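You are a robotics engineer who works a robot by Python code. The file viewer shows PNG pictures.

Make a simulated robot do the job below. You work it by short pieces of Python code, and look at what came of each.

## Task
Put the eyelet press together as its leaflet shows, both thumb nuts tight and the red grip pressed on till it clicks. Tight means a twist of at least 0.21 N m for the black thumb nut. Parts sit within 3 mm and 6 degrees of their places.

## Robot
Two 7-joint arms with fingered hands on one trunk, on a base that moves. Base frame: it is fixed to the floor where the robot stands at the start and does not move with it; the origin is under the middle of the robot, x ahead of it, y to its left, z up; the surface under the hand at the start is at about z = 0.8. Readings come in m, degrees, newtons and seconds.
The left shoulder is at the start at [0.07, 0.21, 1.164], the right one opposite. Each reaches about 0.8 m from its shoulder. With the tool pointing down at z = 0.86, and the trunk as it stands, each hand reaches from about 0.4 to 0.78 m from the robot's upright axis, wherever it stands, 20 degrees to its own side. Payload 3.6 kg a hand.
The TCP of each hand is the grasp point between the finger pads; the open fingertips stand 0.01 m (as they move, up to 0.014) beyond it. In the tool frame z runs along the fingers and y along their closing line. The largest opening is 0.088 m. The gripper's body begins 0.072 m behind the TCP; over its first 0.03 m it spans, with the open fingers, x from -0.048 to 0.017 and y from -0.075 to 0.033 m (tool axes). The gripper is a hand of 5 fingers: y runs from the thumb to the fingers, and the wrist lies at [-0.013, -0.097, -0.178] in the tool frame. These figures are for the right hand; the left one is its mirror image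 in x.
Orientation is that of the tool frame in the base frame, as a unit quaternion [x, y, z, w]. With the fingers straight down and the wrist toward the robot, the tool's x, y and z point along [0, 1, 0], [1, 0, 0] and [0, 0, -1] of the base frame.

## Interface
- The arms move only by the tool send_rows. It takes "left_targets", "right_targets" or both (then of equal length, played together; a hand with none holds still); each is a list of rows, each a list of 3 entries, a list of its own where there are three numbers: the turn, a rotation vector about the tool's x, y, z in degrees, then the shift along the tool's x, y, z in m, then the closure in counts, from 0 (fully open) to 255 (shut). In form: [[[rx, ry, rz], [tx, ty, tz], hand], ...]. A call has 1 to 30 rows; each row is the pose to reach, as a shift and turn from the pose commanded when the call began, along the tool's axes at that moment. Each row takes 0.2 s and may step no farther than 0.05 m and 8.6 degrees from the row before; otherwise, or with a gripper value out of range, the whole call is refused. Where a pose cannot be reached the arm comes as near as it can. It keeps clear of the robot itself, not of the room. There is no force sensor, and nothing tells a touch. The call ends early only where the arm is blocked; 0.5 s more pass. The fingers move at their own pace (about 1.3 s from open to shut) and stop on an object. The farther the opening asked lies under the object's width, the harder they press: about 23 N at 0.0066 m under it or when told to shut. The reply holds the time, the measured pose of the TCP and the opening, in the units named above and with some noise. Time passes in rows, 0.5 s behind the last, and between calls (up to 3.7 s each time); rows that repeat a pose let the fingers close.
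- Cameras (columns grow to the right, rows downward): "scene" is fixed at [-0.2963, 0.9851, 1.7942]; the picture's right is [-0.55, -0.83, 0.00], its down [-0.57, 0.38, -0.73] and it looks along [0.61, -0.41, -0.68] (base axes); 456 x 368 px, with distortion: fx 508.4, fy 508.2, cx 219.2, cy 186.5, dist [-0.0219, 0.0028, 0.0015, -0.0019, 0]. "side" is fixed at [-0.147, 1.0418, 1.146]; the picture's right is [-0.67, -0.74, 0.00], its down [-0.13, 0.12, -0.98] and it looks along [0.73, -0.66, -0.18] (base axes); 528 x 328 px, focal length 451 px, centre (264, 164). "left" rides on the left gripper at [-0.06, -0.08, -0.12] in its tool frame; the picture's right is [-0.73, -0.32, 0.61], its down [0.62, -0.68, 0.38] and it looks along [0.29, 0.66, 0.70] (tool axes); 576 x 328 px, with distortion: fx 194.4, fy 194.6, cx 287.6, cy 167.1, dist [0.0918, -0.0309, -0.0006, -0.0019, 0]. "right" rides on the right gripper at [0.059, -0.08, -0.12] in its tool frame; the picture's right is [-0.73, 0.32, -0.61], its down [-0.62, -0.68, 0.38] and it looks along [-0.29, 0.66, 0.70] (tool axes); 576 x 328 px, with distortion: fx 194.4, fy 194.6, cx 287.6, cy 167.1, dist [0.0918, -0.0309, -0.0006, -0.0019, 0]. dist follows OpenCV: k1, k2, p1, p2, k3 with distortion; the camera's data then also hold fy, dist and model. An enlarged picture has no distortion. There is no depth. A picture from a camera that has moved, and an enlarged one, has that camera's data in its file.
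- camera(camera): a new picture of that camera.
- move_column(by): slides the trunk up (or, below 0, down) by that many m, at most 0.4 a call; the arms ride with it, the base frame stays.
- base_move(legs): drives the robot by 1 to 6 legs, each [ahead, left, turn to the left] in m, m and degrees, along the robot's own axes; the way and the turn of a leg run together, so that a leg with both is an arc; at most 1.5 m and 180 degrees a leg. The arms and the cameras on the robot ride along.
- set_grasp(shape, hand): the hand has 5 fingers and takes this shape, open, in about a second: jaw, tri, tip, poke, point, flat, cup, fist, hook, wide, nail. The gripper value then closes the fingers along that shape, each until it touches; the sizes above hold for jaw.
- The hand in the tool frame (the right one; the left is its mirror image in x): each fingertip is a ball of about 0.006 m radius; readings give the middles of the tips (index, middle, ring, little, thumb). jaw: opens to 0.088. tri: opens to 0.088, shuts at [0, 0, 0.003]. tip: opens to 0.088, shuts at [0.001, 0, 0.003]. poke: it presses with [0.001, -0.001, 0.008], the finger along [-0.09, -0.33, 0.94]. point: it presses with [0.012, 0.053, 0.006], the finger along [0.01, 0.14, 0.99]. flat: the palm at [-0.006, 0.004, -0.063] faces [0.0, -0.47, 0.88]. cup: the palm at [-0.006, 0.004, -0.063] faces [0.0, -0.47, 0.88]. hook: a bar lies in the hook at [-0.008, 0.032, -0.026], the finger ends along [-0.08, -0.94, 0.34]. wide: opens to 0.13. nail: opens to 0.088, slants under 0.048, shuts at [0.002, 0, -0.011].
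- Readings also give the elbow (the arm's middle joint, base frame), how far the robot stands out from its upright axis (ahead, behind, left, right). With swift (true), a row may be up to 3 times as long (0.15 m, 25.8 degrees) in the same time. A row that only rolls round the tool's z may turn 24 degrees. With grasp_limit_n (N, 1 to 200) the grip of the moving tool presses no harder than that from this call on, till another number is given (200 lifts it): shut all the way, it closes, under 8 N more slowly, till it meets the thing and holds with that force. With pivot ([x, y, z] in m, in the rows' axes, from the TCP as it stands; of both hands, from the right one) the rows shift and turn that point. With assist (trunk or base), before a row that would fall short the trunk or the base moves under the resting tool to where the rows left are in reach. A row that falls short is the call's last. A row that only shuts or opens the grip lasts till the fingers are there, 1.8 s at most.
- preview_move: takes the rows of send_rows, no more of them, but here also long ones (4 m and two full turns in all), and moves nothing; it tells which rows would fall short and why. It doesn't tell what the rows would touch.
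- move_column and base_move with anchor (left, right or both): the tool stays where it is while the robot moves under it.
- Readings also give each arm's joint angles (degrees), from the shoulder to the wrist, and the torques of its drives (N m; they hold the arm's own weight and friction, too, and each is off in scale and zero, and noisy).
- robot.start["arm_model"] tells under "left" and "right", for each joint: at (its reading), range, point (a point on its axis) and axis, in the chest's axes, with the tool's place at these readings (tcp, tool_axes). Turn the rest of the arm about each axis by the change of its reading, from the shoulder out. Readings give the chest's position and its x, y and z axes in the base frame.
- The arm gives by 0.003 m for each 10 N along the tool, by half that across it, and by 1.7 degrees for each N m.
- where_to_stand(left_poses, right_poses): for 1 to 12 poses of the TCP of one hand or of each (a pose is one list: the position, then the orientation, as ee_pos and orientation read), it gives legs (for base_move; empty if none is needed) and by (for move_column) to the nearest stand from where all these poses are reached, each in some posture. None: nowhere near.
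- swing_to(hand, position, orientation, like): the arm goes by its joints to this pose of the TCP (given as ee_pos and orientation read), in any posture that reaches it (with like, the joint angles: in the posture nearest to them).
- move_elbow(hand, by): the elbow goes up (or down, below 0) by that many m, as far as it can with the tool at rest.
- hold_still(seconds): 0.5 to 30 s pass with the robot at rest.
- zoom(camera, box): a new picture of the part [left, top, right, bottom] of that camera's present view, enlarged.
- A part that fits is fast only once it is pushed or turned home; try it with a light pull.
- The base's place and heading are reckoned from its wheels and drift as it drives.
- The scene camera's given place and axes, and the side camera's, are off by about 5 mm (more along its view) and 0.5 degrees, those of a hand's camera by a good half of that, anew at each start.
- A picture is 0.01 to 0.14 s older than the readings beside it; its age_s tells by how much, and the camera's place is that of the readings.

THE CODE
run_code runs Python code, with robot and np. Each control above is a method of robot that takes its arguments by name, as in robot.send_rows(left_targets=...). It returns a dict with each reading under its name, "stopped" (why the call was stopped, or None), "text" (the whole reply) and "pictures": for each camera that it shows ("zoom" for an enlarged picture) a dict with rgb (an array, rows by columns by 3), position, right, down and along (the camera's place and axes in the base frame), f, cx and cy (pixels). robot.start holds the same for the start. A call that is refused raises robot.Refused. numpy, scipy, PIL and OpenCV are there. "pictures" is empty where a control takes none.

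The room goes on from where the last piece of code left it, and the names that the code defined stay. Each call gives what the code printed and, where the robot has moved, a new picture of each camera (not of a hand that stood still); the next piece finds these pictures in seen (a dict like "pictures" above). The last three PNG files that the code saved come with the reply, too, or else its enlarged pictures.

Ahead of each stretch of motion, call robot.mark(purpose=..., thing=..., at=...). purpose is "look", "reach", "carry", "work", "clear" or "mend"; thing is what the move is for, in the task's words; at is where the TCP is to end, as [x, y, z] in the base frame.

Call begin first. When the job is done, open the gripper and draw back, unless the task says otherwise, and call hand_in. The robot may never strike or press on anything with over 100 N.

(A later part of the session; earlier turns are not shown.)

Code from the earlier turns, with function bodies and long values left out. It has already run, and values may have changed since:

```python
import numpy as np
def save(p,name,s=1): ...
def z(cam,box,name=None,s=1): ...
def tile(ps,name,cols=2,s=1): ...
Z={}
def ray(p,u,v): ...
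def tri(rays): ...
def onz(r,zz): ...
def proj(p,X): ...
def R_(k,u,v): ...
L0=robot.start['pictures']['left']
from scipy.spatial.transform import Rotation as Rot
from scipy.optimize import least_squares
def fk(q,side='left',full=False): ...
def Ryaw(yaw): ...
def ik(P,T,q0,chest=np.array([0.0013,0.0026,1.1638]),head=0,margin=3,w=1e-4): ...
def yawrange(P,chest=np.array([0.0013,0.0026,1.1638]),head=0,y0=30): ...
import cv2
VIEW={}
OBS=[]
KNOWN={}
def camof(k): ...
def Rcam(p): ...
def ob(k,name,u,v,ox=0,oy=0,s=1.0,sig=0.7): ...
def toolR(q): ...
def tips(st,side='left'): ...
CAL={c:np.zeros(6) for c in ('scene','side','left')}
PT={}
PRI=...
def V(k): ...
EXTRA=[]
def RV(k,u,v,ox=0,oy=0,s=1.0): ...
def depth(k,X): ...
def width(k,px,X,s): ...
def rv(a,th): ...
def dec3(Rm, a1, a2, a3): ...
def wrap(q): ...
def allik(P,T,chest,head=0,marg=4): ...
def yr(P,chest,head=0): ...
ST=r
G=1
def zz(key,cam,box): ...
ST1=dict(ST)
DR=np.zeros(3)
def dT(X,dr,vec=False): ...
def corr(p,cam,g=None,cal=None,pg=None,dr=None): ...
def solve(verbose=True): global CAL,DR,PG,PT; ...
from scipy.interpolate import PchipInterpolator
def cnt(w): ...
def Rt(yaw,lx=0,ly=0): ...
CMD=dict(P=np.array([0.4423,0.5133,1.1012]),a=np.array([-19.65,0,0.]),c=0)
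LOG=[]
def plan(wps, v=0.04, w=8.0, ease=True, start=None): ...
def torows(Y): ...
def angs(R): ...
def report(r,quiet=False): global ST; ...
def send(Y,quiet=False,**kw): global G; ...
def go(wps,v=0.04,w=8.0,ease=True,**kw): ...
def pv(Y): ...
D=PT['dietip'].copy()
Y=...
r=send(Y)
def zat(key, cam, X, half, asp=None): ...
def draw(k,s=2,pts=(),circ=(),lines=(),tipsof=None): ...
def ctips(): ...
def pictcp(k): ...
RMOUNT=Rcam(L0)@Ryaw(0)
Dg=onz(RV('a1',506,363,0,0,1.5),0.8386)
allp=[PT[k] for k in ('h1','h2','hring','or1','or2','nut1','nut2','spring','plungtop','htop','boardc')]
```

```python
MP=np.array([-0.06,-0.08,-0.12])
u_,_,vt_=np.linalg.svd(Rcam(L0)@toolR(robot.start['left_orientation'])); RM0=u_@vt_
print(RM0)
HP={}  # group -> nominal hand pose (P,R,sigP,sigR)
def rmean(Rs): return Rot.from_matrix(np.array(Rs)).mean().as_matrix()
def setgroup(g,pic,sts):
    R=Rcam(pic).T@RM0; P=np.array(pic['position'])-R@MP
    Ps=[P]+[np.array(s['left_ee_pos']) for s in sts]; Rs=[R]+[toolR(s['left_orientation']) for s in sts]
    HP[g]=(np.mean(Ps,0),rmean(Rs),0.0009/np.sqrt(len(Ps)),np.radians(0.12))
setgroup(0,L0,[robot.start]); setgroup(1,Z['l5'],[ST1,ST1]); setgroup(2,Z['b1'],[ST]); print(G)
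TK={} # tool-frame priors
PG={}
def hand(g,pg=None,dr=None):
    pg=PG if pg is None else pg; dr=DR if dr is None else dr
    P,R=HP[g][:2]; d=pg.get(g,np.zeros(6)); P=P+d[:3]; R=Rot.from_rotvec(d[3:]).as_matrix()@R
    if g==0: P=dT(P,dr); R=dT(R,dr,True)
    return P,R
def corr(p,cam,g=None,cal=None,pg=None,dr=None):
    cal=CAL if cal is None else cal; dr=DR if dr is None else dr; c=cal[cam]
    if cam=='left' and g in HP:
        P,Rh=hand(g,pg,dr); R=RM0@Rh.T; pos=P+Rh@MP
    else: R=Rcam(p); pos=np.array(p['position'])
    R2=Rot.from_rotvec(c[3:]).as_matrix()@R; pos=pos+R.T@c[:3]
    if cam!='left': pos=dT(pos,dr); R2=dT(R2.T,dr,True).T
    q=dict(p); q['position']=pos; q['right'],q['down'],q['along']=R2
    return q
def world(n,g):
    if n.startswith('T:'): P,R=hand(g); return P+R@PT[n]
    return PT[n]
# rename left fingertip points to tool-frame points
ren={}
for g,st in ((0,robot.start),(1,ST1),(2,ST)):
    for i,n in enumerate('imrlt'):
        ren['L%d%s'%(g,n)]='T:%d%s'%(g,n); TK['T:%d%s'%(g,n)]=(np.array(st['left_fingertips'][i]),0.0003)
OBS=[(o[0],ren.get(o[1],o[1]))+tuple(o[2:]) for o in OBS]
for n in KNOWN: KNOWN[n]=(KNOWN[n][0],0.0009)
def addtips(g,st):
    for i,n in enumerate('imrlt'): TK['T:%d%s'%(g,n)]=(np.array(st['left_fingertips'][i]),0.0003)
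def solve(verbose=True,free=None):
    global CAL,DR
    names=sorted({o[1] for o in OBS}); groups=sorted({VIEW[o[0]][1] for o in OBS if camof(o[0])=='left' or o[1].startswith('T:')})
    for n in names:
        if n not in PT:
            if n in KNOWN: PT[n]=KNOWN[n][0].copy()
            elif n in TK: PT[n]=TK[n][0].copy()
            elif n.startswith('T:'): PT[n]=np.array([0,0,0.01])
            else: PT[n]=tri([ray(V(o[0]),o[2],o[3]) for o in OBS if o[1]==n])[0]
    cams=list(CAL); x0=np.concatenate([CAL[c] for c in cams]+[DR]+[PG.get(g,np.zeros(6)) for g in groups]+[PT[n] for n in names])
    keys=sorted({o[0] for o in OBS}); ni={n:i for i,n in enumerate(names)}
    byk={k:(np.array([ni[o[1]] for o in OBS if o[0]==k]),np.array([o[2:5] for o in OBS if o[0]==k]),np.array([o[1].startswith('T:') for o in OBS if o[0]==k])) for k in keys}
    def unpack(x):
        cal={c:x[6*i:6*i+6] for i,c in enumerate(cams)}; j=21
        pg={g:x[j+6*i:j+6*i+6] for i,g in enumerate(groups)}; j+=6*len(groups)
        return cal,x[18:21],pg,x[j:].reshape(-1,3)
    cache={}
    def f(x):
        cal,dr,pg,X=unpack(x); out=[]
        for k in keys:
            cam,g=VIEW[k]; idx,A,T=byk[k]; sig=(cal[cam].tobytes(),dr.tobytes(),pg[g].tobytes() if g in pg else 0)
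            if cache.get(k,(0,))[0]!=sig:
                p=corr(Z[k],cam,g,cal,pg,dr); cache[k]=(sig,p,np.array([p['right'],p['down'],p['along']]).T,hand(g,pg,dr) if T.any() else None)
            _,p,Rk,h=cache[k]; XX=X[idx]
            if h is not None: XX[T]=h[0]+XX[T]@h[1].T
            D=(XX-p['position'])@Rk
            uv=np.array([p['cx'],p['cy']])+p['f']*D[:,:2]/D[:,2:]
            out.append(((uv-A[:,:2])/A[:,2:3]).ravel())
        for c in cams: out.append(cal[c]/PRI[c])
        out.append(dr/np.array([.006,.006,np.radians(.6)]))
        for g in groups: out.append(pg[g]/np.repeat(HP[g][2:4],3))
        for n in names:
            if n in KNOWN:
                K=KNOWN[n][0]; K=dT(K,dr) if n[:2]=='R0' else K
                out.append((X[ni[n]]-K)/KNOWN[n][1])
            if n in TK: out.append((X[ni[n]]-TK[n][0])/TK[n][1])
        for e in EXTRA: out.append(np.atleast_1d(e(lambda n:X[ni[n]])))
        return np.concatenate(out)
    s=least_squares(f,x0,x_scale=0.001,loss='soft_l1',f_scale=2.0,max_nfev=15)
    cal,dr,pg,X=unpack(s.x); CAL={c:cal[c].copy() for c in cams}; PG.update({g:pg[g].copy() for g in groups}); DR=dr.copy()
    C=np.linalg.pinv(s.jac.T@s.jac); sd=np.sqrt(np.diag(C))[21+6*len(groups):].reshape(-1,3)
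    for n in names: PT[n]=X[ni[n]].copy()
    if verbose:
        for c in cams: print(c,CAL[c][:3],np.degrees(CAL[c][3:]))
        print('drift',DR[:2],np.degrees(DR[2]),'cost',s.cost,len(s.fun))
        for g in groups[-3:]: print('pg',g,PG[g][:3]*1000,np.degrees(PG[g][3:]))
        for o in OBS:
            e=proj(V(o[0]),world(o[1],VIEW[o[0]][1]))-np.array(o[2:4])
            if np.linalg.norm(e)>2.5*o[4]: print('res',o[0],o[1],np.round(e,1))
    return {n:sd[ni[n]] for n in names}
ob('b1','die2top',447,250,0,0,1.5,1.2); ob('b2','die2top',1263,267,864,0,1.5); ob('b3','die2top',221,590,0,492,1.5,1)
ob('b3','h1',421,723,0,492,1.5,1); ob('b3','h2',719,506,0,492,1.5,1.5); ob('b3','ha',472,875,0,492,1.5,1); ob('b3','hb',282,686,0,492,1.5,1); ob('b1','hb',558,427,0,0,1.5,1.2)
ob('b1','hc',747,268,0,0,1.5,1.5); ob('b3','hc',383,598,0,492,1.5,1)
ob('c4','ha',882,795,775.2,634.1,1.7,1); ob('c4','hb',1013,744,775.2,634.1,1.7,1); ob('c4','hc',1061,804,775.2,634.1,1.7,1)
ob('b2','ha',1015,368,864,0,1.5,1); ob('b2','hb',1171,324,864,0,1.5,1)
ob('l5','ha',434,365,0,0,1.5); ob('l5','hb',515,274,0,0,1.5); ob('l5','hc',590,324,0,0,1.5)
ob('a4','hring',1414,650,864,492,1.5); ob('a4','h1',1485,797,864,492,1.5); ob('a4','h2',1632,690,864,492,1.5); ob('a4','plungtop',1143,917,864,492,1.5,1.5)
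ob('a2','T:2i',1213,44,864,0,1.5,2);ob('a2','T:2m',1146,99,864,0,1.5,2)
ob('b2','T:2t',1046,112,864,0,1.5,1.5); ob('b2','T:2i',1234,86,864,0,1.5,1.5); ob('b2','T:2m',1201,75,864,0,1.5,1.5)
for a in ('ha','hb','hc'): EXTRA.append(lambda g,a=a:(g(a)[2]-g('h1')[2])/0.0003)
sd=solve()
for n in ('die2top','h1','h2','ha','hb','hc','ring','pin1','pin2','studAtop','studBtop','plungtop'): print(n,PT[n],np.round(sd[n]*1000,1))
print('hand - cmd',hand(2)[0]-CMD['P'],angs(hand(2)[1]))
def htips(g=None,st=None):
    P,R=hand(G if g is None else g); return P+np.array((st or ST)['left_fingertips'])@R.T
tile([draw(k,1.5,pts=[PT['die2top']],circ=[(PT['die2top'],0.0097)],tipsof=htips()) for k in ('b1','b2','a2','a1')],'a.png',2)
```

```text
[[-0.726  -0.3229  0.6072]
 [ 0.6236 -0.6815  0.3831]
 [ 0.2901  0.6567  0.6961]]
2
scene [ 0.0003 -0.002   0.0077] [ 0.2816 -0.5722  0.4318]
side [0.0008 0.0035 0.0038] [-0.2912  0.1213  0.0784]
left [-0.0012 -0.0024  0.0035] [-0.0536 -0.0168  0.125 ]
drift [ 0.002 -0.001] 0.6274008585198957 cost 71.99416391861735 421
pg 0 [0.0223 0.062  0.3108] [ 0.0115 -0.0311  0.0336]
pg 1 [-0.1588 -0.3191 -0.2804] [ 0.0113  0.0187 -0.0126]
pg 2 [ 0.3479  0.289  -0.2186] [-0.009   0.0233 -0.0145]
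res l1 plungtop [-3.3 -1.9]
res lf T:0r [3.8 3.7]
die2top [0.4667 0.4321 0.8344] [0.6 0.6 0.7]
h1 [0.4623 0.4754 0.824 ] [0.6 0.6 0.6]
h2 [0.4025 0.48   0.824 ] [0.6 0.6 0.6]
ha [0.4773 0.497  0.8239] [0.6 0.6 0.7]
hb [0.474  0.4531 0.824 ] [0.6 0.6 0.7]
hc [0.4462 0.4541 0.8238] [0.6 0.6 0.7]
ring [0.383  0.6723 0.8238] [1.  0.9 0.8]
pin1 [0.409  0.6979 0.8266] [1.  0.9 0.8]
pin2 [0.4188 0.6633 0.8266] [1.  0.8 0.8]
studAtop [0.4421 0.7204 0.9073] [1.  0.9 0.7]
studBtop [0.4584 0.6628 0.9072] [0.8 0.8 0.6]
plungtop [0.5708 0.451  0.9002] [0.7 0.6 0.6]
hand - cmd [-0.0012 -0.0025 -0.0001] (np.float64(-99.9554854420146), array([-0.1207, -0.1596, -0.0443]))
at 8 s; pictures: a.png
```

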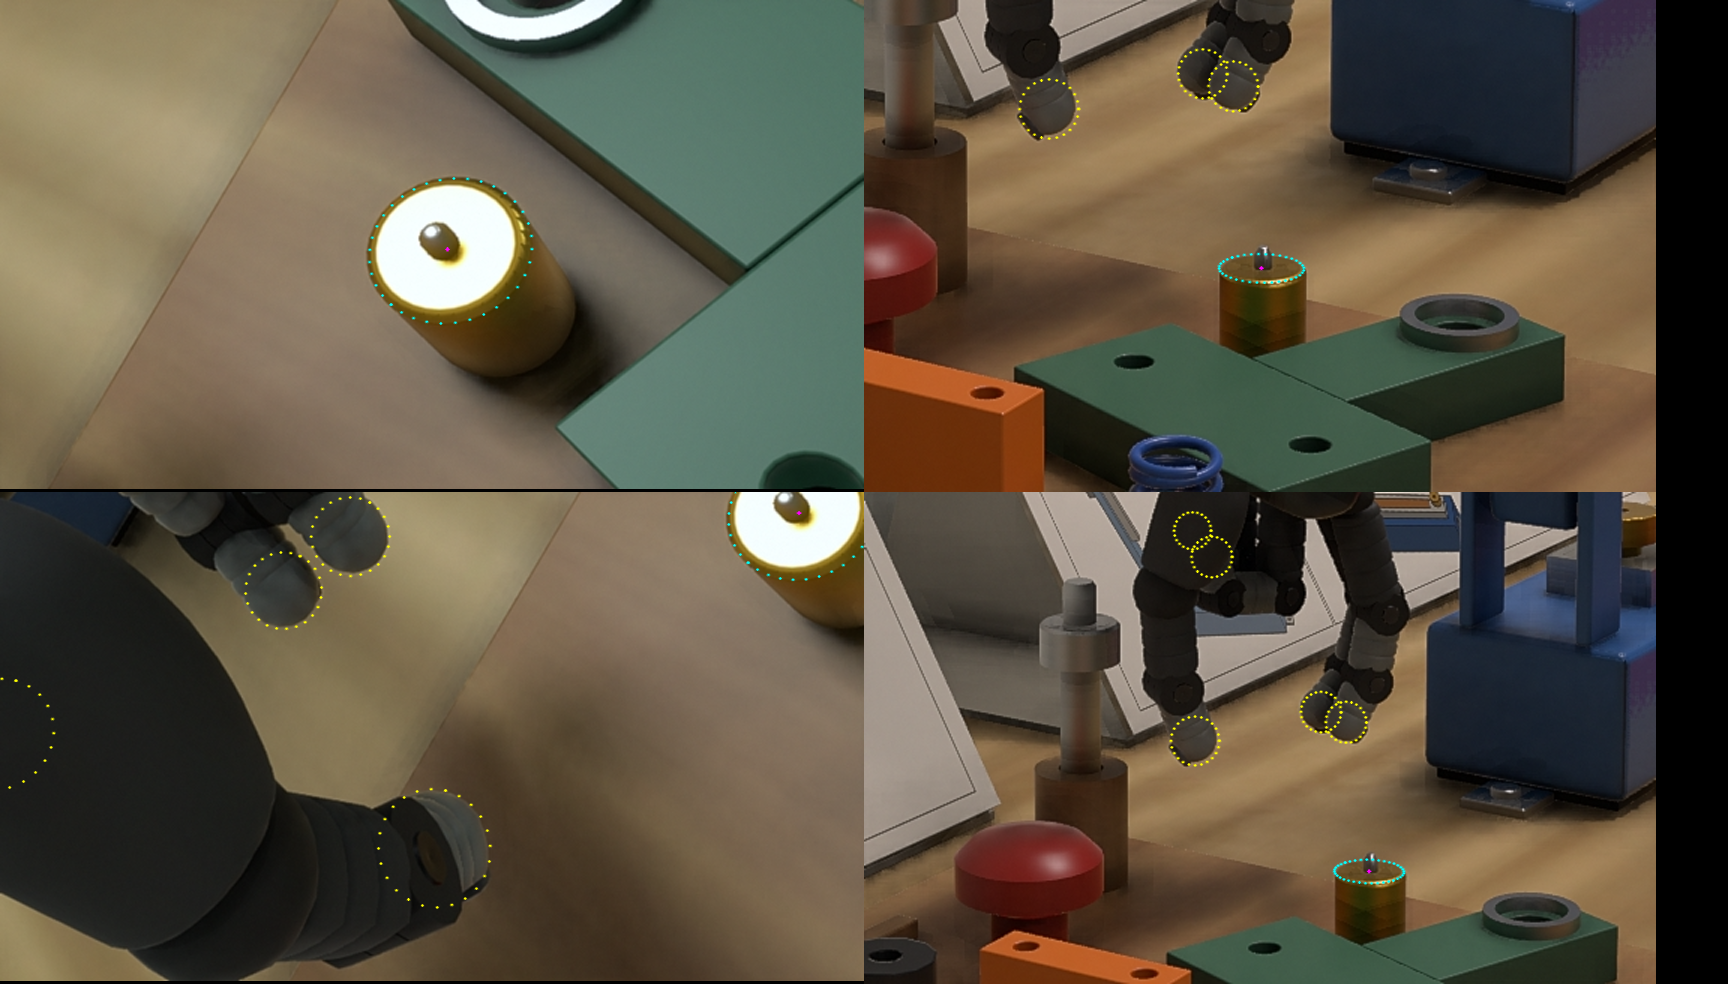

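```python
B=np.array([-0.0012,-0.0025,0.0])
D=PT['die2top'].copy()
def yv(yaw): return np.array([np.cos(np.radians(yaw)),np.sin(np.radians(yaw)),0])
def xv(yaw): return yv(yaw+90)
tgt=D-0.0008*yv(-47)
robot.mark(purpose="reach",thing="brass die",at=[tgt[0],tgt[1],0.8325])
r=go([(np.r_[tgt[:2]+[0.012,-0.002],0.862]-B,[-58],cnt(0.032)),(np.r_[tgt[:2],0.847]-B,[-47],cnt(0.031))])
def look(pre,X,sh=28,lh=45,scene=True):
    zat(pre+'l','left',X,lh); zat(pre+'s','side',X,sh)
    if scene: zat(pre+'c','scene',X,31)
    if G not in HP: setgroup(G,Z[pre+'l'],[ST]); addtips(G,ST)
look('d',D); zat('dw','left',D,130)
print(hand(G)[0]-CMD['P'])
tile([draw(k,1.5,pts=[D]+[PT[n] for n in('h1','h2','hring','ha','hb','hc')],circ=[(D,0.0097)],tipsof=htips()) for k in ('dl','ds','dc','dw')],'a.png',2)
```

```text
t 10.0 stop None cmd [0.4674 0.4352 0.847 ] [-47.   0.   0.] err mm [-2.6 -1.5  2.1] rot err [ 0.02 -0.36  0.18] w 0.0309
  q [46.0, 89.2, -72.0, 115.8, 75.8, -30.0, 2.9] tau [4.92, 6.6, 5.75, 0.82, -0.07, 0.39, 0.04] chest [-0.0542, 0.2421, 1.1627]
  tips [-0.0074, 0.0213, 0.0027] [0.0075, 0.0219, 0.0021] [0.0004, -0.022, 0.0016]
[-0.0029 -0.0021  0.0018]
at 10 s; pictures: scene, left, side, a.png
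```

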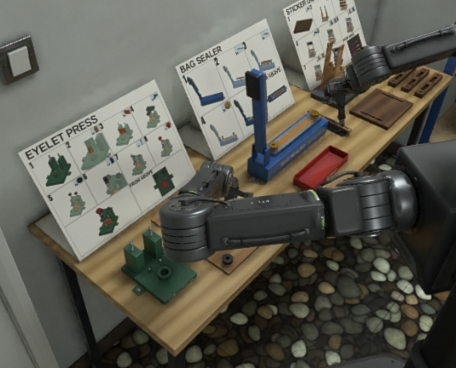

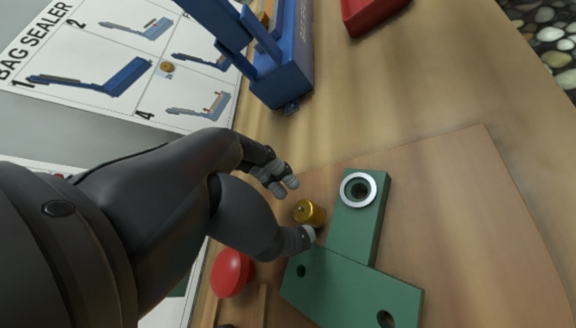

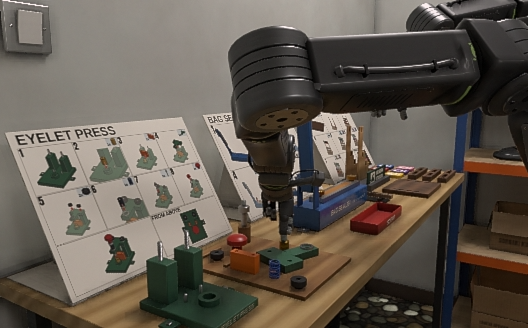

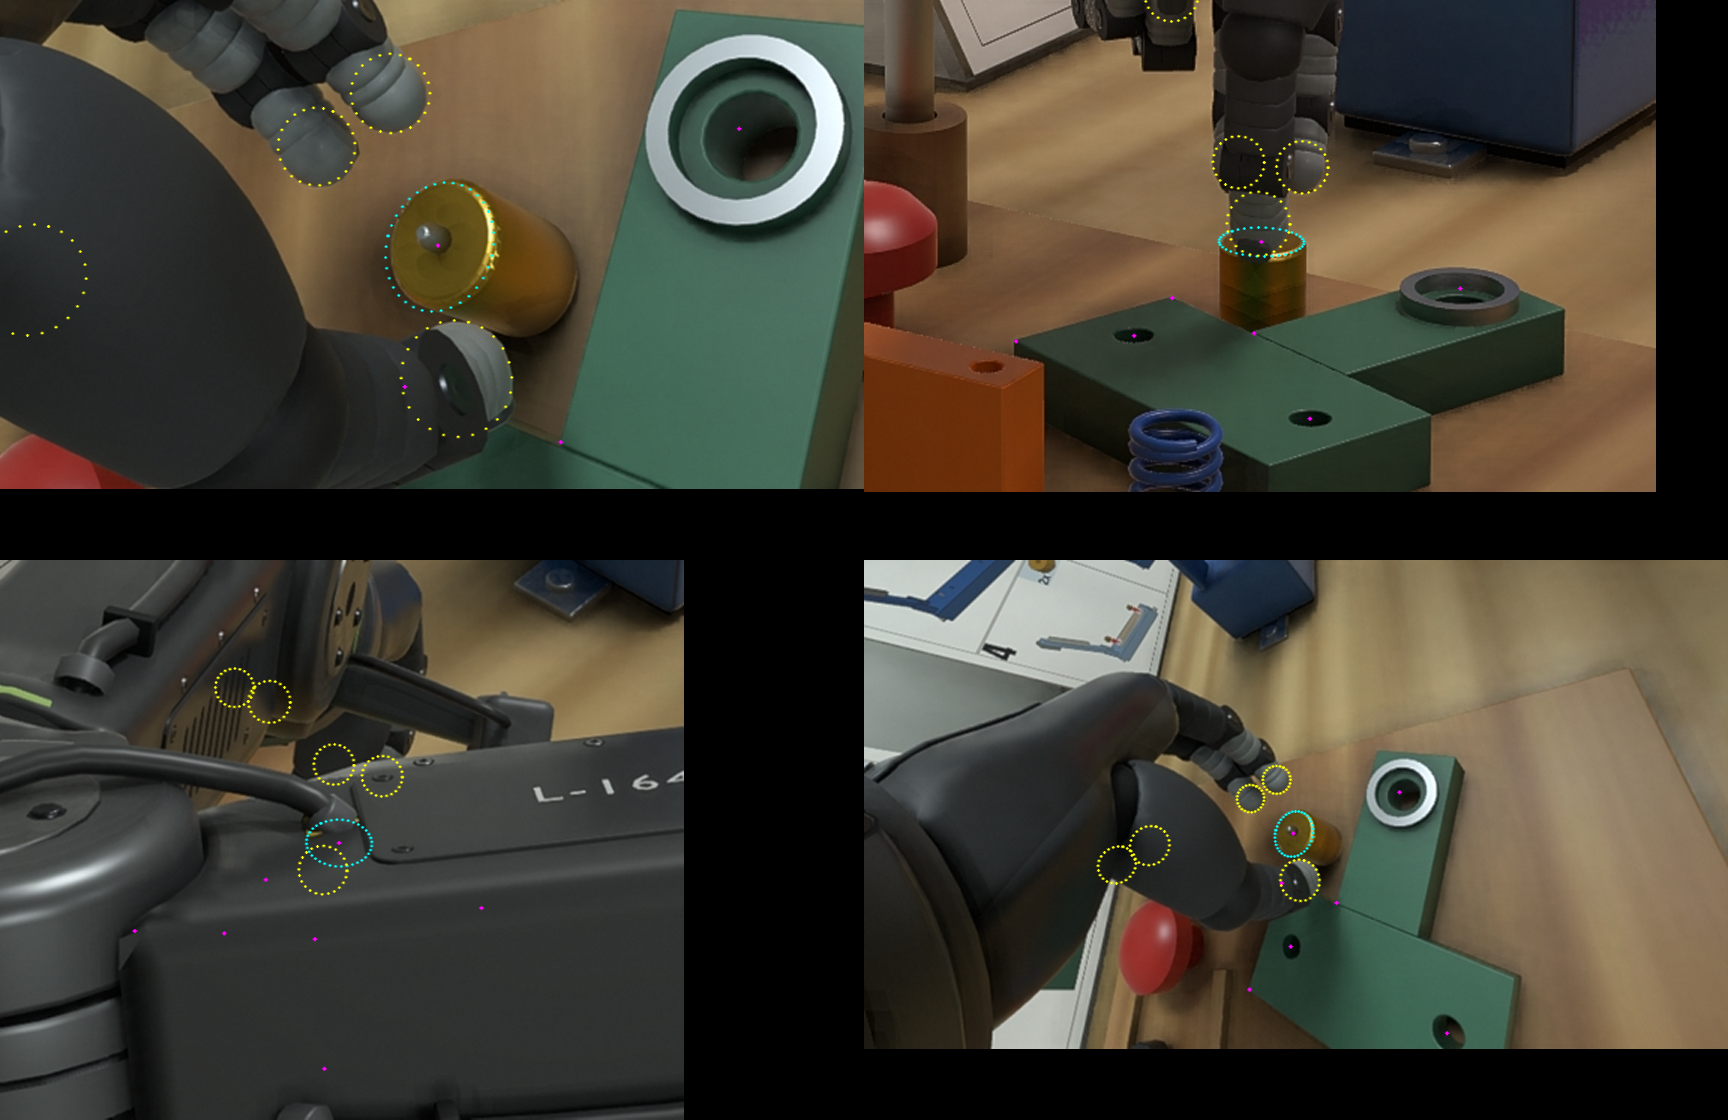

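```python
ob('dl','hring',745,130,0,0,1.5,1.2); ob('dl','die2top',441,244,0,0,1.5,1.2); ob('dl','hc',562,440,0,0,1.5,1.2)
ob('dw','h1',1291,946,864,559.5,1.5); ob('dw','h2',1448,1031,864,559.5,1.5); ob('dw','ha',1250,988,864,559.5,1.5); ob('dw','boardc',1631,668,864,559.5,1.5,1)
ob('dl','T:3i',390,94,0,0,1.5,1.5); ob('dl','T:3m',318,146,0,0,1.5,1.5); ob('ds','T:3t',1259,224,864,0,1.5,1.5); ob('ds','T:3i',1303,168,864,0,1.5,2)
sd=solve()
D=PT['die2top'].copy()
print('hand - cmd',hand(G)[0]-CMD['P'],angs(hand(G)[1])); P,R=hand(G); print('die in tool',R.T@(D-P),D)
```

```text
scene [ 0.0002 -0.0024  0.0078] [ 0.297  -0.5764  0.4326]
side [0.0007 0.0032 0.0039] [-0.2744  0.1195  0.0845]
left [-0.0014 -0.0024  0.0035] [-0.0495 -0.0443  0.1174]
drift [ 0.0017 -0.0008] 0.5934303151244904 cost 76.30525388527676 458
pg 1 [-0.1634 -0.3669 -0.2899] [ 0.0024  0.0184 -0.0404]
pg 2 [ 0.2505  0.2847 -0.2708] [-0.0141  0.0157 -0.0114]
pg 3 [0.2328 0.1205 0.0955] [0.0019 0.0003 0.0486]
res l1 plungtop [-3.3 -1.9]
res lf T:0r [4.2 3.7]
hand - cmd [-0.0027 -0.0019  0.0019] (np.float64(-47.141002429677826), array([-0.0203, -0.2985,  0.1411]))
die in tool [0.0007 0.0023 0.0146] [0.4667 0.432  0.8344]
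at 10 s; pictures: none, as the robot has not moved
```

```python
B=hand(G)[0]-CMD['P']
tgt=np.r_[(D-0.0008*yv(-47))[:2],0.8325]
def row(P=None,a=None,c=None): return np.r_[CMD['P'] if P is None else P,CMD['a'] if a is None else np.r_[a,0,0][:3],CMD['c'] if c is None else c]
Y=plan([(tgt-B+[0,0,0.008],[-47],CMD['c']),(tgt-B,[-47],CMD['c'])],v=0.008)
Y=np.vstack([Y,row(tgt-B,[-47],255)])
r=send(Y,grasp_limit_n=12)
look('e',D,scene=False)
print(hand(G)[0]-CMD['P'])
tile([draw(k,1.5,pts=[D]+[PT[n] for n in('h1','h2','hring','ha','hb','hc')],circ=[(D,0.0097)],tipsof=htips()) for k in ('el','es')],'a.png',2)
```

```text
t 12.7 stop None cmd [0.4688 0.4345 0.8306] [-47.   0.   0.] err mm [-3.6 -1.8  2.5] rot err [ 0.13 -0.32  0.18] w 0.0128
  q [44.6, 87.6, -72.9, 114.1, 73.8, -28.1, 3.5] tau [5.38, 6.99, 5.55, 1.37, -0.04, 0.41, -0.01] chest [-0.0542, 0.242, 1.1627]
  tips [-0.0067, 0.011, 0.0029] [0.0086, 0.0105, 0.0027] [-0.0005, -0.0143, 0.0019]
[-0.0037 -0.0021  0.0014]
at 13 s; pictures: scene, left, side, a.png
```

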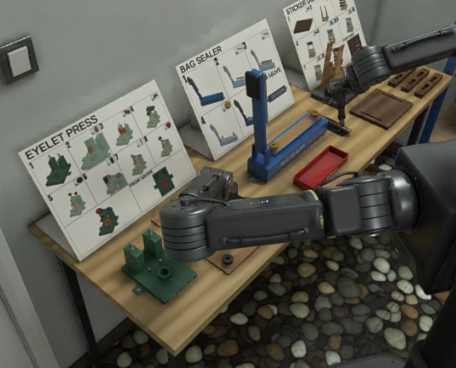

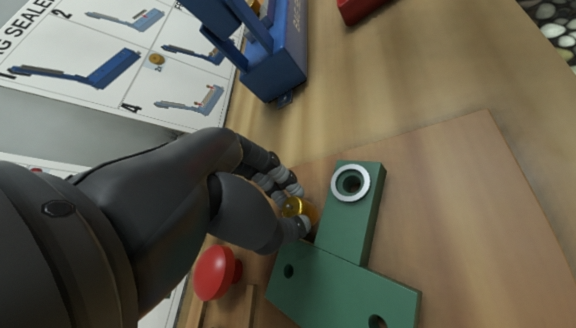

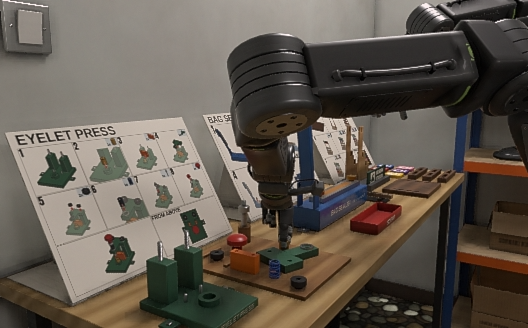

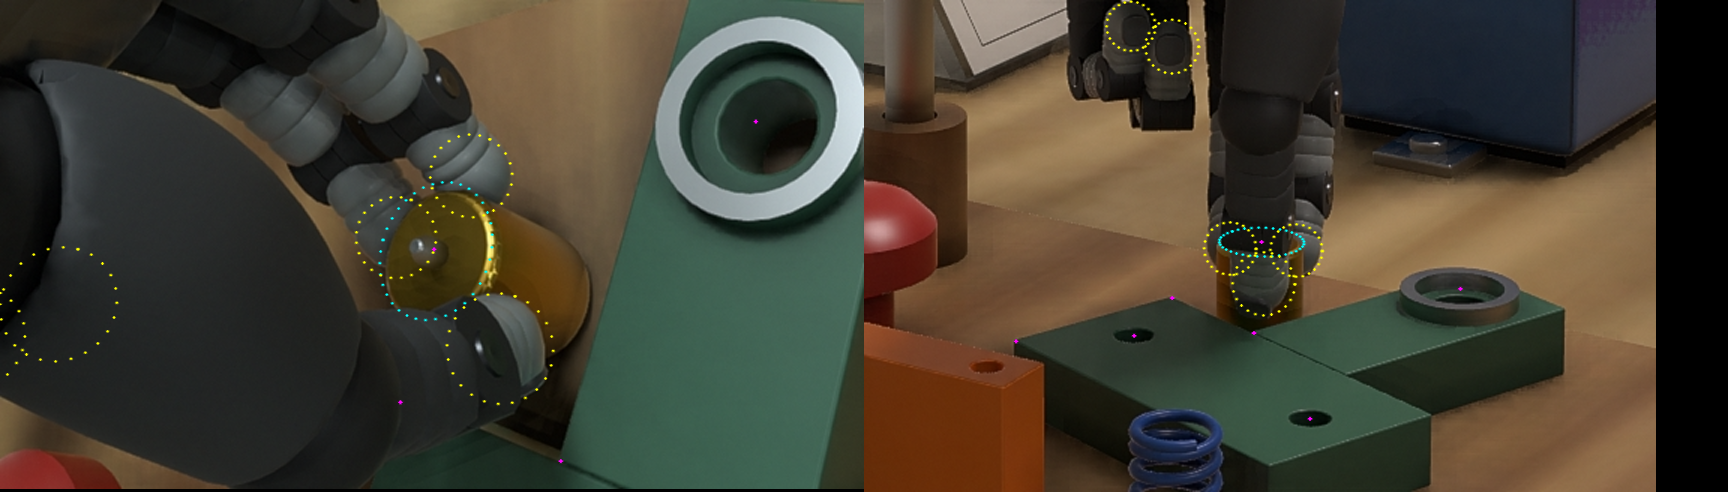

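```python
B=np.array([-0.003,-0.002,0.0012])
RG=PT['ring'].copy()
robot.mark(purpose="carry",thing="brass die",at=[RG[0],RG[1],0.838])
p0=CMD['P'].copy(); hv=np.r_[RG[:2]+0.0005*yv(30)[:2],0.854]-B
Y=plan([(p0+[0,0,0.03],[-47],255),(p0+[-0.015,0.04,0.07],[-32],255),(hv+[0.003,-0.03,0.045],[22],255),(hv+[0,0,0.018],[30],255),(hv,[30],255)],v=0.03)
pv(Y); r=send(Y)
look('f',RG+[0,0,0.014],lh=50); zat('fw','left',RG,130)
print(hand(G)[0]-CMD['P'])
stat=lambda:[PT[n] for n in('ring','pin1','pin2','studAtop','studBtop','baseFR','tabR','nut2','spring','or1','or2')]
tile([draw(k,1.5,pts=stat(),circ=[(RG,0.0104),(RG,0.017)]) for k in ('fl','fs','fc','fw')],'a.png',2)
```

```text
14 every row is in reach
left fingertips at the last pose, as now bent (base frame): [[0.398, 0.673, 0.851], [0.39, 0.686, 0.851], [0.369, 0.688, 0.904], [0.365, 0.696, 0.909], [0.372, 0.666, 0.852]]
t 16.0 stop None cmd [0.3865 0.6745 0.8528] [30.  0.  0.] err mm [ 0.1 -1.5  2. ] rot err [ 0.26 -0.02  0.26] w 0.0111
  q [61.2, 116.6, -100.5, 123.5, 30.7, -42.8, 92.8] tau [0.68, 5.32, 4.85, 0.06, -0.44, -0.11, 0.05] chest [-0.0557, 0.2421, 1.1657]
  tips [-0.0067, 0.011, 0.0029] [0.0081, 0.0108, 0.0039] [0.0001, -0.0145, 0.0025]
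[-0.0002 -0.0008  0.0011]
at 16 s; pictures: scene, left, side, a.png
```

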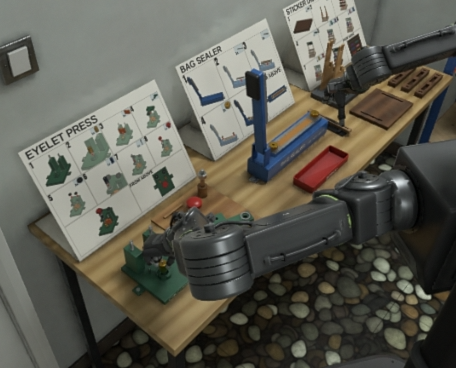

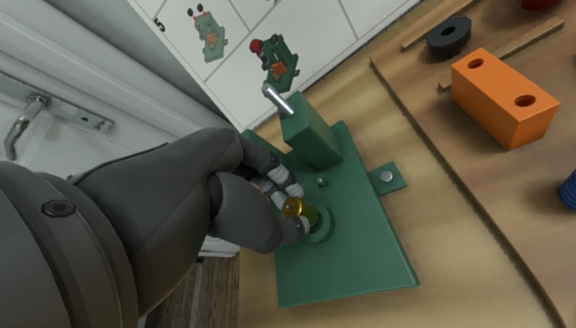

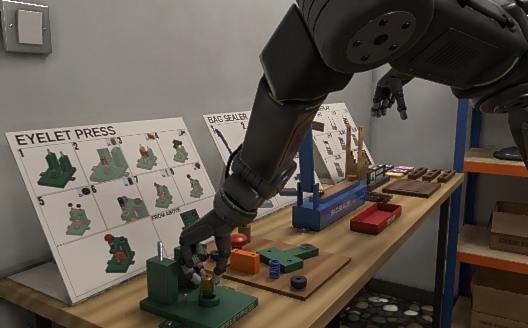

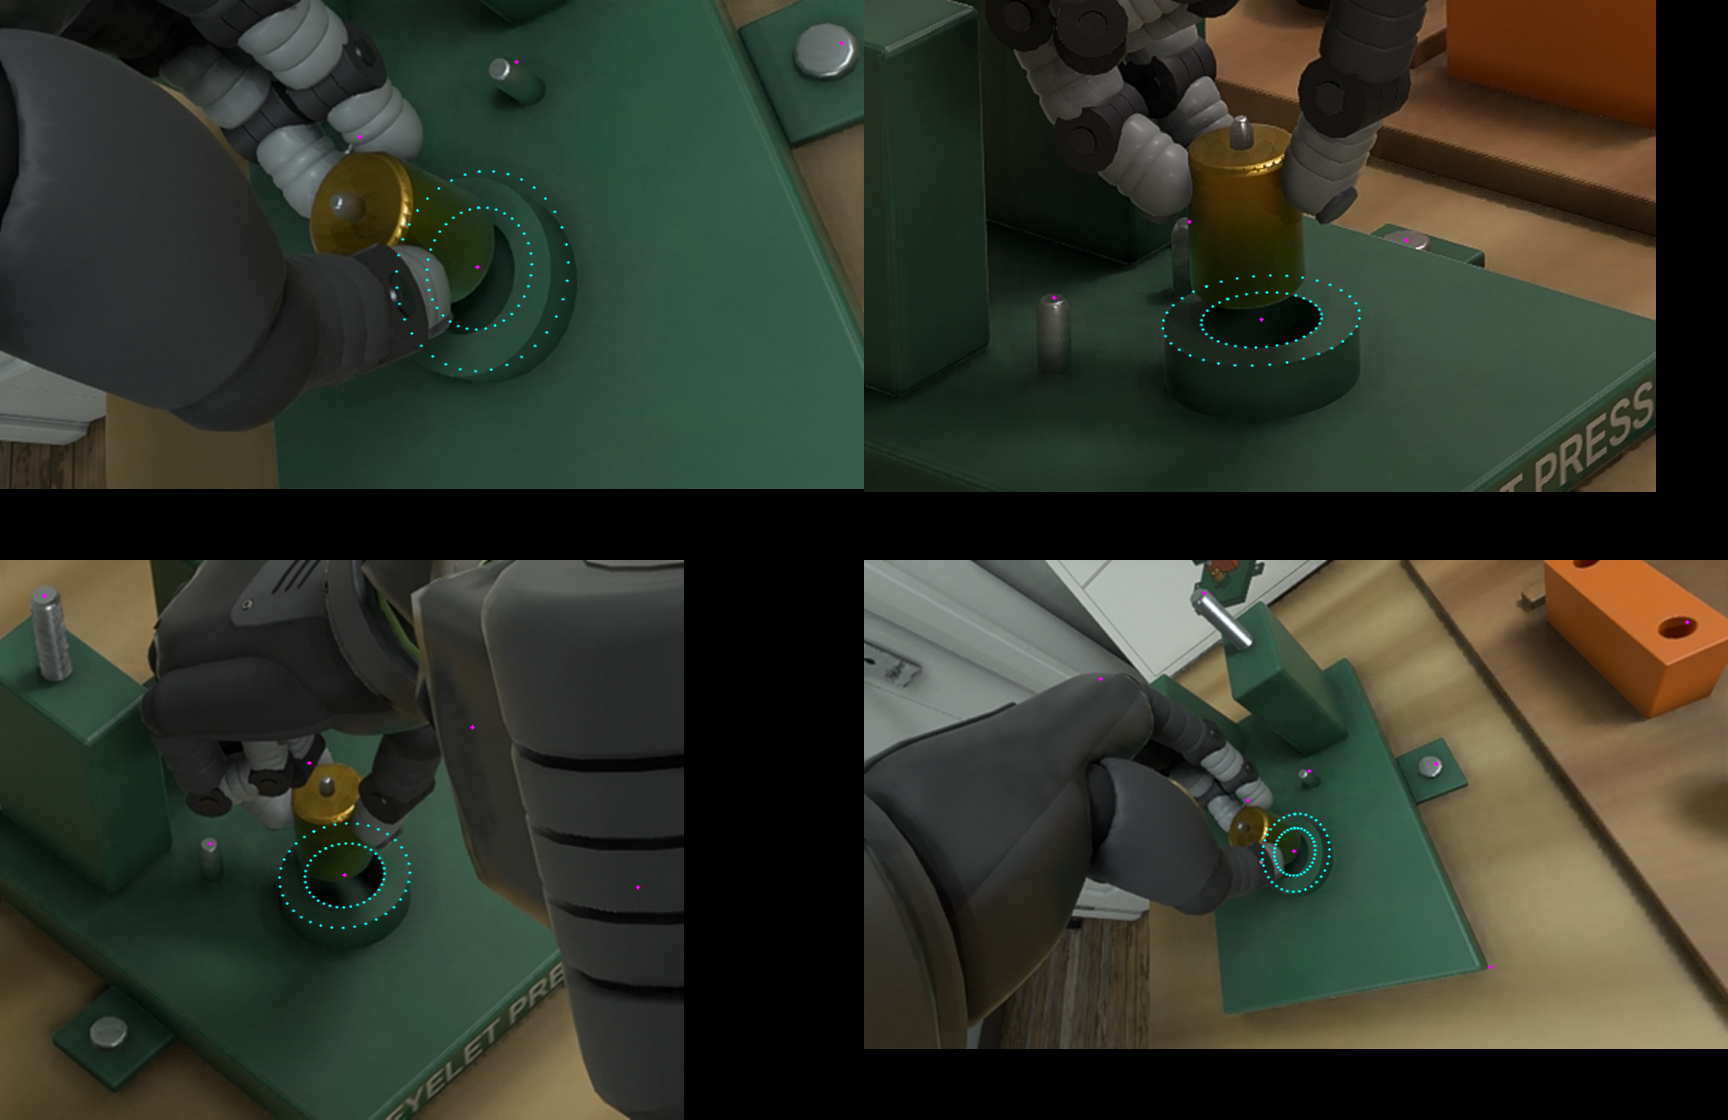

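```python
from scipy.ndimage import map_coordinates, gaussian_filter
_lab={}
def lab(k):
    if k not in _lab or _lab[k][0] is not Z[k]['rgb']:
        a=np.asarray(Z[k]['rgb']).astype(np.float32)/255; L=cv2.cvtColor(a,cv2.COLOR_RGB2Lab); _lab[k]=(Z[k]['rgb'],gaussian_filter(L,(0.7,0.7,0)))
    return _lab[k][1]
def projN(p,X):
    D=(X-p['position'])@np.array([p['right'],p['down'],p['along']]).T
    return np.array([p['cx'],p['cy']])+p['f']*D[:,:2]/D[:,2:]
def samples(prims,P,R,cam):
    # returns 3D points and 3D tangents
    X=[];T=[]; c=R.T@(cam-P)
    for pr in prims:
        if pr[0]=='circ':
            _,C,rad,part=pr; C=np.array(C,float); az=np.arctan2(c[1]-C[1],c[0]-C[0])
            th={'all':np.linspace(0,2*np.pi,40,endpoint=False),'near':np.linspace(-1.35,1.35,18),'far':np.pi+np.linspace(-1.35,1.35,18)}[part]+az
            X.append(C+rad*np.c_[np.cos(th),np.sin(th),0*th]); T.append(np.c_[-np.sin(th),np.cos(th),0*th])
        elif pr[0]=='cyl':
            _,C,rad,z0,z1=pr; C=np.array(C,float); az=np.arctan2(c[1]-C[1],c[0]-C[0]); a=np.arccos(rad/np.hypot(c[0]-C[0],c[1]-C[1])); n=max(4,int(abs(z1-z0)/0.0012))
            for sg in(1,-1):
                X.append(np.c_[np.full(n,C[0]+rad*np.cos(az+sg*a)),np.full(n,C[1]+rad*np.sin(az+sg*a)),np.linspace(z0,z1,n)]); T.append(np.tile([0,0,1.],(n,1)))
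        elif pr[0]=='line':
            a,b=np.array(pr[1],float),np.array(pr[2],float); n=max(4,int(np.linalg.norm(b-a)/0.002)); s=np.linspace(.06,.94,n)
            X.append(a+np.outer(s,b-a)); T.append(np.tile((b-a)/np.linalg.norm(b-a),(n,1)))
    return P+np.concatenate(X)@R.T,np.concatenate(T)@R.T
def edges(k,p,X,T,rad,mask=None,thr=1.2):
    uv=projN(p,X); t=projN(p,X+1e-4*T)-uv; t/=np.linalg.norm(t,axis=1)[:,None]; n=np.c_[-t[:,1],t[:,0]]
    s=np.arange(-rad-1,rad+1.01,0.25); L=lab(k); pr=0
    for d in(-1,0,1):
        Q=uv[:,None,:]+s[None,:,None]*n[:,None,:]+d*t[:,None,:]-0.5
        pr=pr+np.stack([map_coordinates(L[...,c],[Q[...,1],Q[...,0]],order=1,mode='nearest') for c in range(3)],-1)/3
    g=np.linalg.norm(pr[:,4:]-pr[:,:-4],axis=2); ss=s[2:-2]
    pk=(g[:,1:-1]>=g[:,:-2])&(g[:,1:-1]>=g[:,2:]); sc=np.where(pk,np.sqrt(g[:,1:-1])*np.exp(-.5*(ss[1:-1]/(rad*0.8))**2),0)
    i=sc.argmax(1)+1; ar=np.arange(len(X)); ok=(sc.max(1)>0)&(g[ar,i]>thr)
    H,W=L.shape[:2]; ok&=(uv[:,0]>3)&(uv[:,0]<W-3)&(uv[:,1]>3)&(uv[:,1]<H-3)
    if mask is not None: ok&=mask(k,p,X,uv)
    return uv+ss[i][:,None]*n,n,ok
def tipmask(tp):
    # hide samples that lie behind/near the fingertips and last links
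    def f(k,p,X,uv):
        ok=np.ones(len(X),bool); o=p['position']
        for C,rad in tp:
            d=X-o; L=np.linalg.norm(d,axis=1); d=d/L[:,None]; t=d@(C-o); dist=np.linalg.norm(o+t[:,None]*d-C,axis=1)
            ok&=~((dist<rad)&(t<L+0.003))
        return ok
    return f
def fingerballs(g=None,st=None,which=(0,1,4)):
    P,R=hand(G if g is None else g); t=np.array((st or ST)['left_fingertips']); out=[]
    for i in which:
        sg=-1 if i==4 else 1; rad=0.0078 if i==4 else 0.0068
        dirn=np.array([0,-0.35,-0.94]) if i==4 else np.array([0,0.66,-0.75])
        for s in (0,0.005,0.01): out.append((P+R@(t[i]+s*dirn),rad))
        if i==4:
            for s in (0.018,0.026,0.034,0.042): out.append((P+R@(t[i]+[0,-0.006,-s]),0.0098))
        else:
            for s in (0.016,0.023,0.03): out.append((P+R@(t[i]+[0,0.008+s*0.3,-s]),0.0085))
    return out
def fit(model,P,R,views,mask=None,rads=(8,5,3,2,2),prior=(0.003,0.003,0.003,0.1,0.1,0.1),show=None):
    # model: dict view->prims or list
    x=np.zeros(6); P=np.array(P,float); pr=lambda k:model[k] if isinstance(model,dict) else model
    pose=lambda x:(P+x[:3],Rot.from_rotvec(x[3:]).as_matrix()@R); cams={k:V(k) for k in views}
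    for rad in rads:
        M={}
        for k in views:
            X,T=samples(pr(k),*pose(x),cams[k]['position']); M[k]=edges(k,cams[k],X,T,rad,mask)
        def f(x):
            o=[]
            for k in views:
                X,T=samples(pr(k),*pose(x),cams[k]['position']); e,n,ok=M[k]; o.append((((projN(cams[k],X)-e)*n).sum(1))[ok]/0.7)
            return np.concatenate(o+[x/np.array(prior)])
        s=least_squares(f,x,x_scale=[1e-3]*3+[0.02]*3,loss='cauchy',f_scale=max(1,rad/2.5)); x=s.x
    Pn,Rn=pose(x); ims=[]
    for k in views:
        X,T=samples(pr(k),Pn,Rn,cams[k]['position']); e,n,ok=M[k]; uv=projN(cams[k],X); res=((uv-e)*n).sum(1)
        print('  ',k,'n',ok.sum(),'inl',(ok&(abs(res)<1)).sum(),'med',np.round(np.median(abs(res[ok])),2) if ok.any() else None)
        if show:
            S=3; im=cv2.resize(np.asarray(Z[k]['rgb']),None,fx=S,fy=S,interpolation=cv2.INTER_CUBIC).copy()
            for a,o,rr in zip(uv,ok,res): cv2.circle(im,tuple(int(round(b)) for b in (a*S-.5)*16),20,(0,255,255) if o and abs(rr)<1 else (255,0,0) if o else (150,150,255),-1,cv2.LINE_AA,4)
            c=(uv.min(0)+uv.max(0))/2*S; hs=max(230,(uv.max(0)-uv.min(0)).max()*S/2+30); 
            im=cv2.getRectSubPix(im,(int(2*hs),int(2*hs)),(float(c[0]),float(c[1]))); ims.append(cv2.resize(im,(520,520),interpolation=cv2.INTER_AREA))
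    if show: tile(ims,show,3)
    return Pn,Rn
ob('fl','pin2',499,68,0,0,1.5,1.2); ob('fl','tabR',824,50,0,0,1.5,1.2); ob('fl','ring',461,276,0,0,1.5,2.5)
ob('fw','studBtop',1198,598,864,559.5,1.5); ob('fw','or2',1677,627,864,559.5,1.5,1); ob('fw','baseFR',1482,967,864,559.5,1.5,1); ob('fw','orbot',1649,716,864,559.5,1.5,1); ob('fw','ortop',1668,664,864,559.5,1.5,1)
ob('fl','T:4pin',337,203,0,0,1.5,1.2); ob('fs','T:4pin',1241,119,864,0,1.5); ob('fc','T:4pin',326,781,0,559.5,1.5)
ob('fs','pin1',1053,298,864,0,1.5); ob('fc','pin1',209,843,0,559.5,1.5); ob('fc','studAtop',45,595,0,559.5,1.5); ob('fs','ring',1262,320,864,0,1.5); ob('fc','ring',344,875,0,559.5,1.5)
ob('fs','T:4t',1313,190,864,0,1.5,2); ob('fs','T:4m',1165,186,864,0,1.5,2)
sd=solve(); print(hand(G)[0]-CMD['P'],PT['T:4pin'],world('T:4pin',G),PT['ring'])
I3=np.eye(3)
die=[('cyl',(0,0,0),0.0097,0.002,0.024),('circ',(0,0,0.0008),0.0097,'near'),('circ',(0,0,0.0255),0.0097,'far')]
Pd,Rd=fit(die,world('T:4pin',G)-[0,0,0.031],I3,['fl','fs','fc'],tipmask(fingerballs()),show='a.png')
print(Pd,Rd[:,2],Pd-PT['ring'])
```

```text
scene [ 0.0004 -0.0029  0.0064] [ 0.328  -0.5672  0.4514]
side [0.0012 0.0021 0.0032] [-0.2166  0.1428  0.0718]
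left [-0.0011 -0.0028  0.0023] [0.0624 0.0031 0.0935]
drift [ 0.0018 -0.0007] 0.6116000537121178 cost 97.42703637431939 506
pg 2 [ 0.0575  0.2605 -0.2496] [-0.0207  0.0253  0.0142]
pg 3 [0.2392 0.4595 0.0264] [ 0.0109 -0.0078  0.0472]
pg 5 [ 0.4726 -0.7937 -0.7482] [-0.0836 -0.0071 -0.0261]
res l1 plungtop [-3.3 -1.9]
res lf T:0r [4.6 3.8]
res fs T:4t [ 3.2 -8.2]
[ 0.0002 -0.0016  0.0004] [ 0.0013 -0.0005 -0.0072] [0.3857 0.6738 0.8604] [0.3818 0.6731 0.8246]
   fl n 39 inl 37 med 0.44
   fs n 49 inl 38 med 0.55
   fc n 34 inl 33 med 0.27
[0.3861 0.6732 0.8295] [-0.0133  0.0151  0.9998] [0.0043 0.0001 0.0049]
at 16 s; pictures: a.png
```

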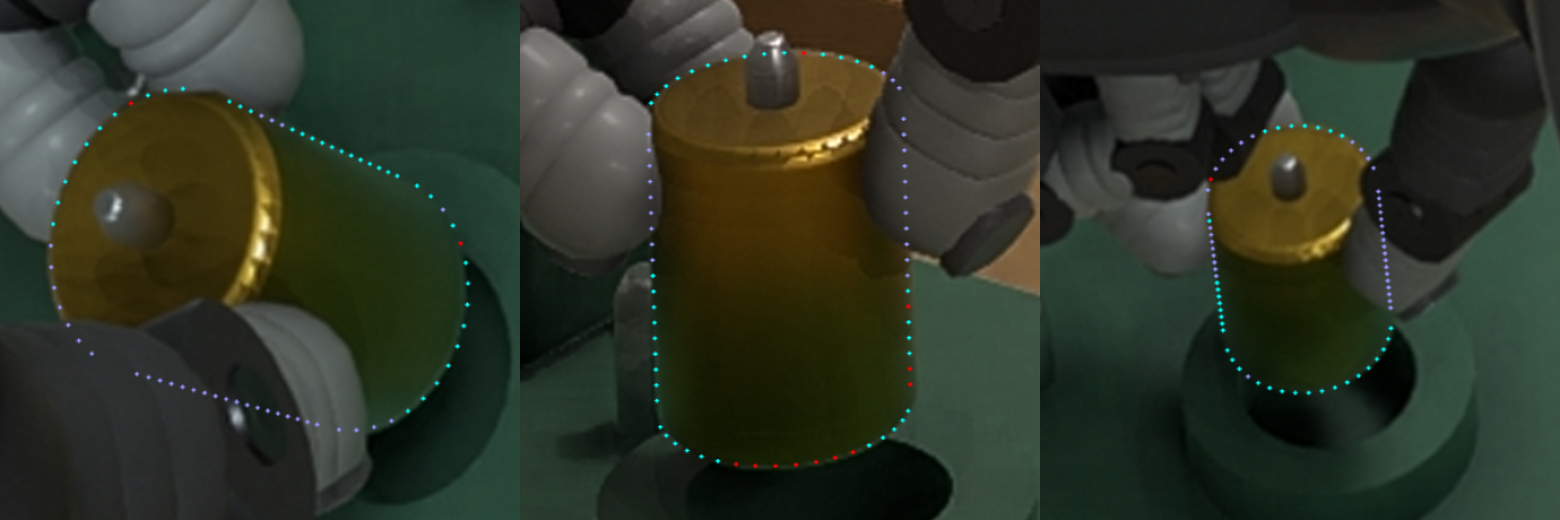

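```python
OBS=[o for o in OBS if not(o[0]=='fs' and o[1]=='T:4t')]
ringm=[('circ',(0,0,0),0.0105,'all'),('circ',(0,0,0),0.017,'all'),('cyl',(0,0,0),0.017,-0.009,-0.001)]
fixrot=(0.003,0.003,0.003,1e-4,1e-4,1e-4)
for vs in (['s1','c1'],['s1','c1','l3']):
    Pr,_=fit(ringm,PT['ring'],I3,vs,rads=(4,3,2,2),prior=fixrot); print(Pr)
mk=tipmask(fingerballs()+[(Pd+[0,0,zz_],0.0105) for zz_ in (0.003,0.008,0.013,0.02)])
Pr,_=fit(ringm,PT['ring'],I3,['fl','fs','fc'],mk,rads=(4,3,2,2),prior=fixrot,show='a.png'); print(Pr,Pd-Pr)
```

```text
s1 n 91 inl 85 med 0.25
   c1 n 90 inl 88 med 0.25
[0.3822 0.673  0.8244]
   s1 n 91 inl 82 med 0.27
   c1 n 90 inl 86 med 0.26
   l3 n 92 inl 74 med 0.74
[0.3822 0.6731 0.8245]
   fl n 48 inl 44 med 0.49
   fs n 52 inl 38 med 0.52
   fc n 55 inl 47 med 0.52
[0.3821 0.6733 0.8247] [ 0.004  -0.0001  0.0048]
at 16 s; pictures: a.png
```

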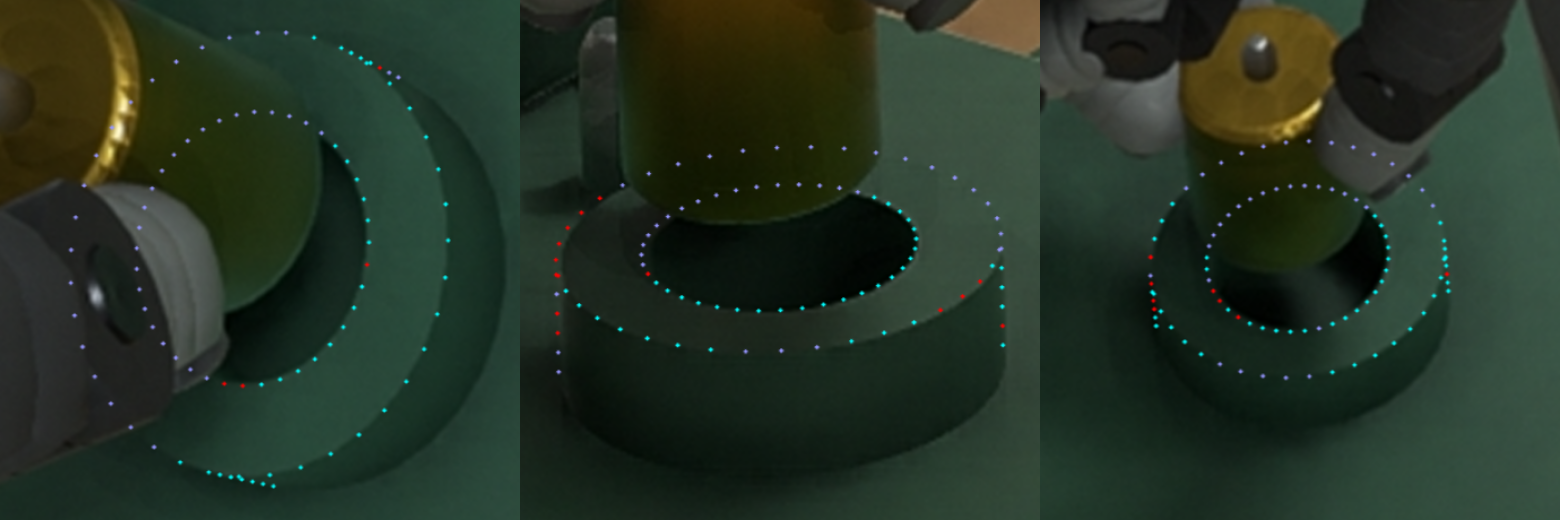

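```python
def nudge(d,da=(0,0,0),v=0.004,c=None,**kw):
    return go([(CMD['P']+np.array(d),CMD['a']+np.array(da),CMD['c'] if c is None else c)],v=v,ease=False,**kw)
r=nudge([-0.004,0.0001,-0.003],v=0.003)
look('g',RG+[0,0,0.012],lh=50)
def campose(k,model,mask=None,rads=(8,5,3,2)):
    # shift this group's hand pose so a static model fits the hand camera's view
    Pn,Rn=fit(model,np.zeros(3),I3,[k],mask,rads=rads,prior=(0.001,0.001,0.001,1e-5,1e-5,1e-5))
    g=VIEW[k][1]; PG[g]=PG.get(g,np.zeros(6))-np.r_[Pn,0,0,0]; return Pn
Pd2,Rd2=fit(die,Pd+[-0.004,0,-0.003],Rd,['gs','gc'],tipmask(fingerballs()),show='a.png'); print(Pd2,Rd2[:,2],Pd2-Pr)
mk=tipmask(fingerballs()+[(Pd2+[0,0,zz_],0.0105) for zz_ in (0.003,0.008,0.013,0.02)])
print(campose('gl',[('circ',Pr,0.0105,'all'),('circ',Pr,0.017,'all')],mk))
Pd2,Rd2=fit(die,Pd2,Rd2,['gl','gs','gc'],tipmask(fingerballs()),rads=(4,3,2),show='a.png'); print(Pd2,Rd2[:,2],Pd2-Pr)
```

```text
t 16.8 stop None cmd [0.3825 0.6746 0.8498] [30.  0.  0.] err mm [ 0.1 -0.2  1.1] rot err [0.21 0.14 0.26] w 0.0111
  q [61.2, 117.1, -101.5, 123.9, 29.6, -42.4, 93.5] tau [0.46, 4.92, 4.78, 0.08, -0.43, 0.05, 0.08] chest [-0.0558, 0.242, 1.1657]
  tips [-0.0067, 0.011, 0.0029] [0.0081, 0.0108, 0.0039] [0.0001, -0.0145, 0.0025]
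   gs n 47 inl 44 med 0.28
   gc n 35 inl 33 med 0.28
[0.3815 0.6739 0.8272] [-0.0333  0.0364  0.9988] [-0.0006  0.0006  0.0025]
   gl n 41 inl 41 med 0.27
[ 0.0003  0.0002 -0.0005]
   gl n 40 inl 37 med 0.35
   gs n 46 inl 42 med 0.49
   gc n 33 inl 31 med 0.27
[0.3811 0.6742 0.8273] [-0.0102  0.0172  0.9998] [-0.001   0.0009  0.0026]
at 17 s; pictures: scene, left, side, a.png
```

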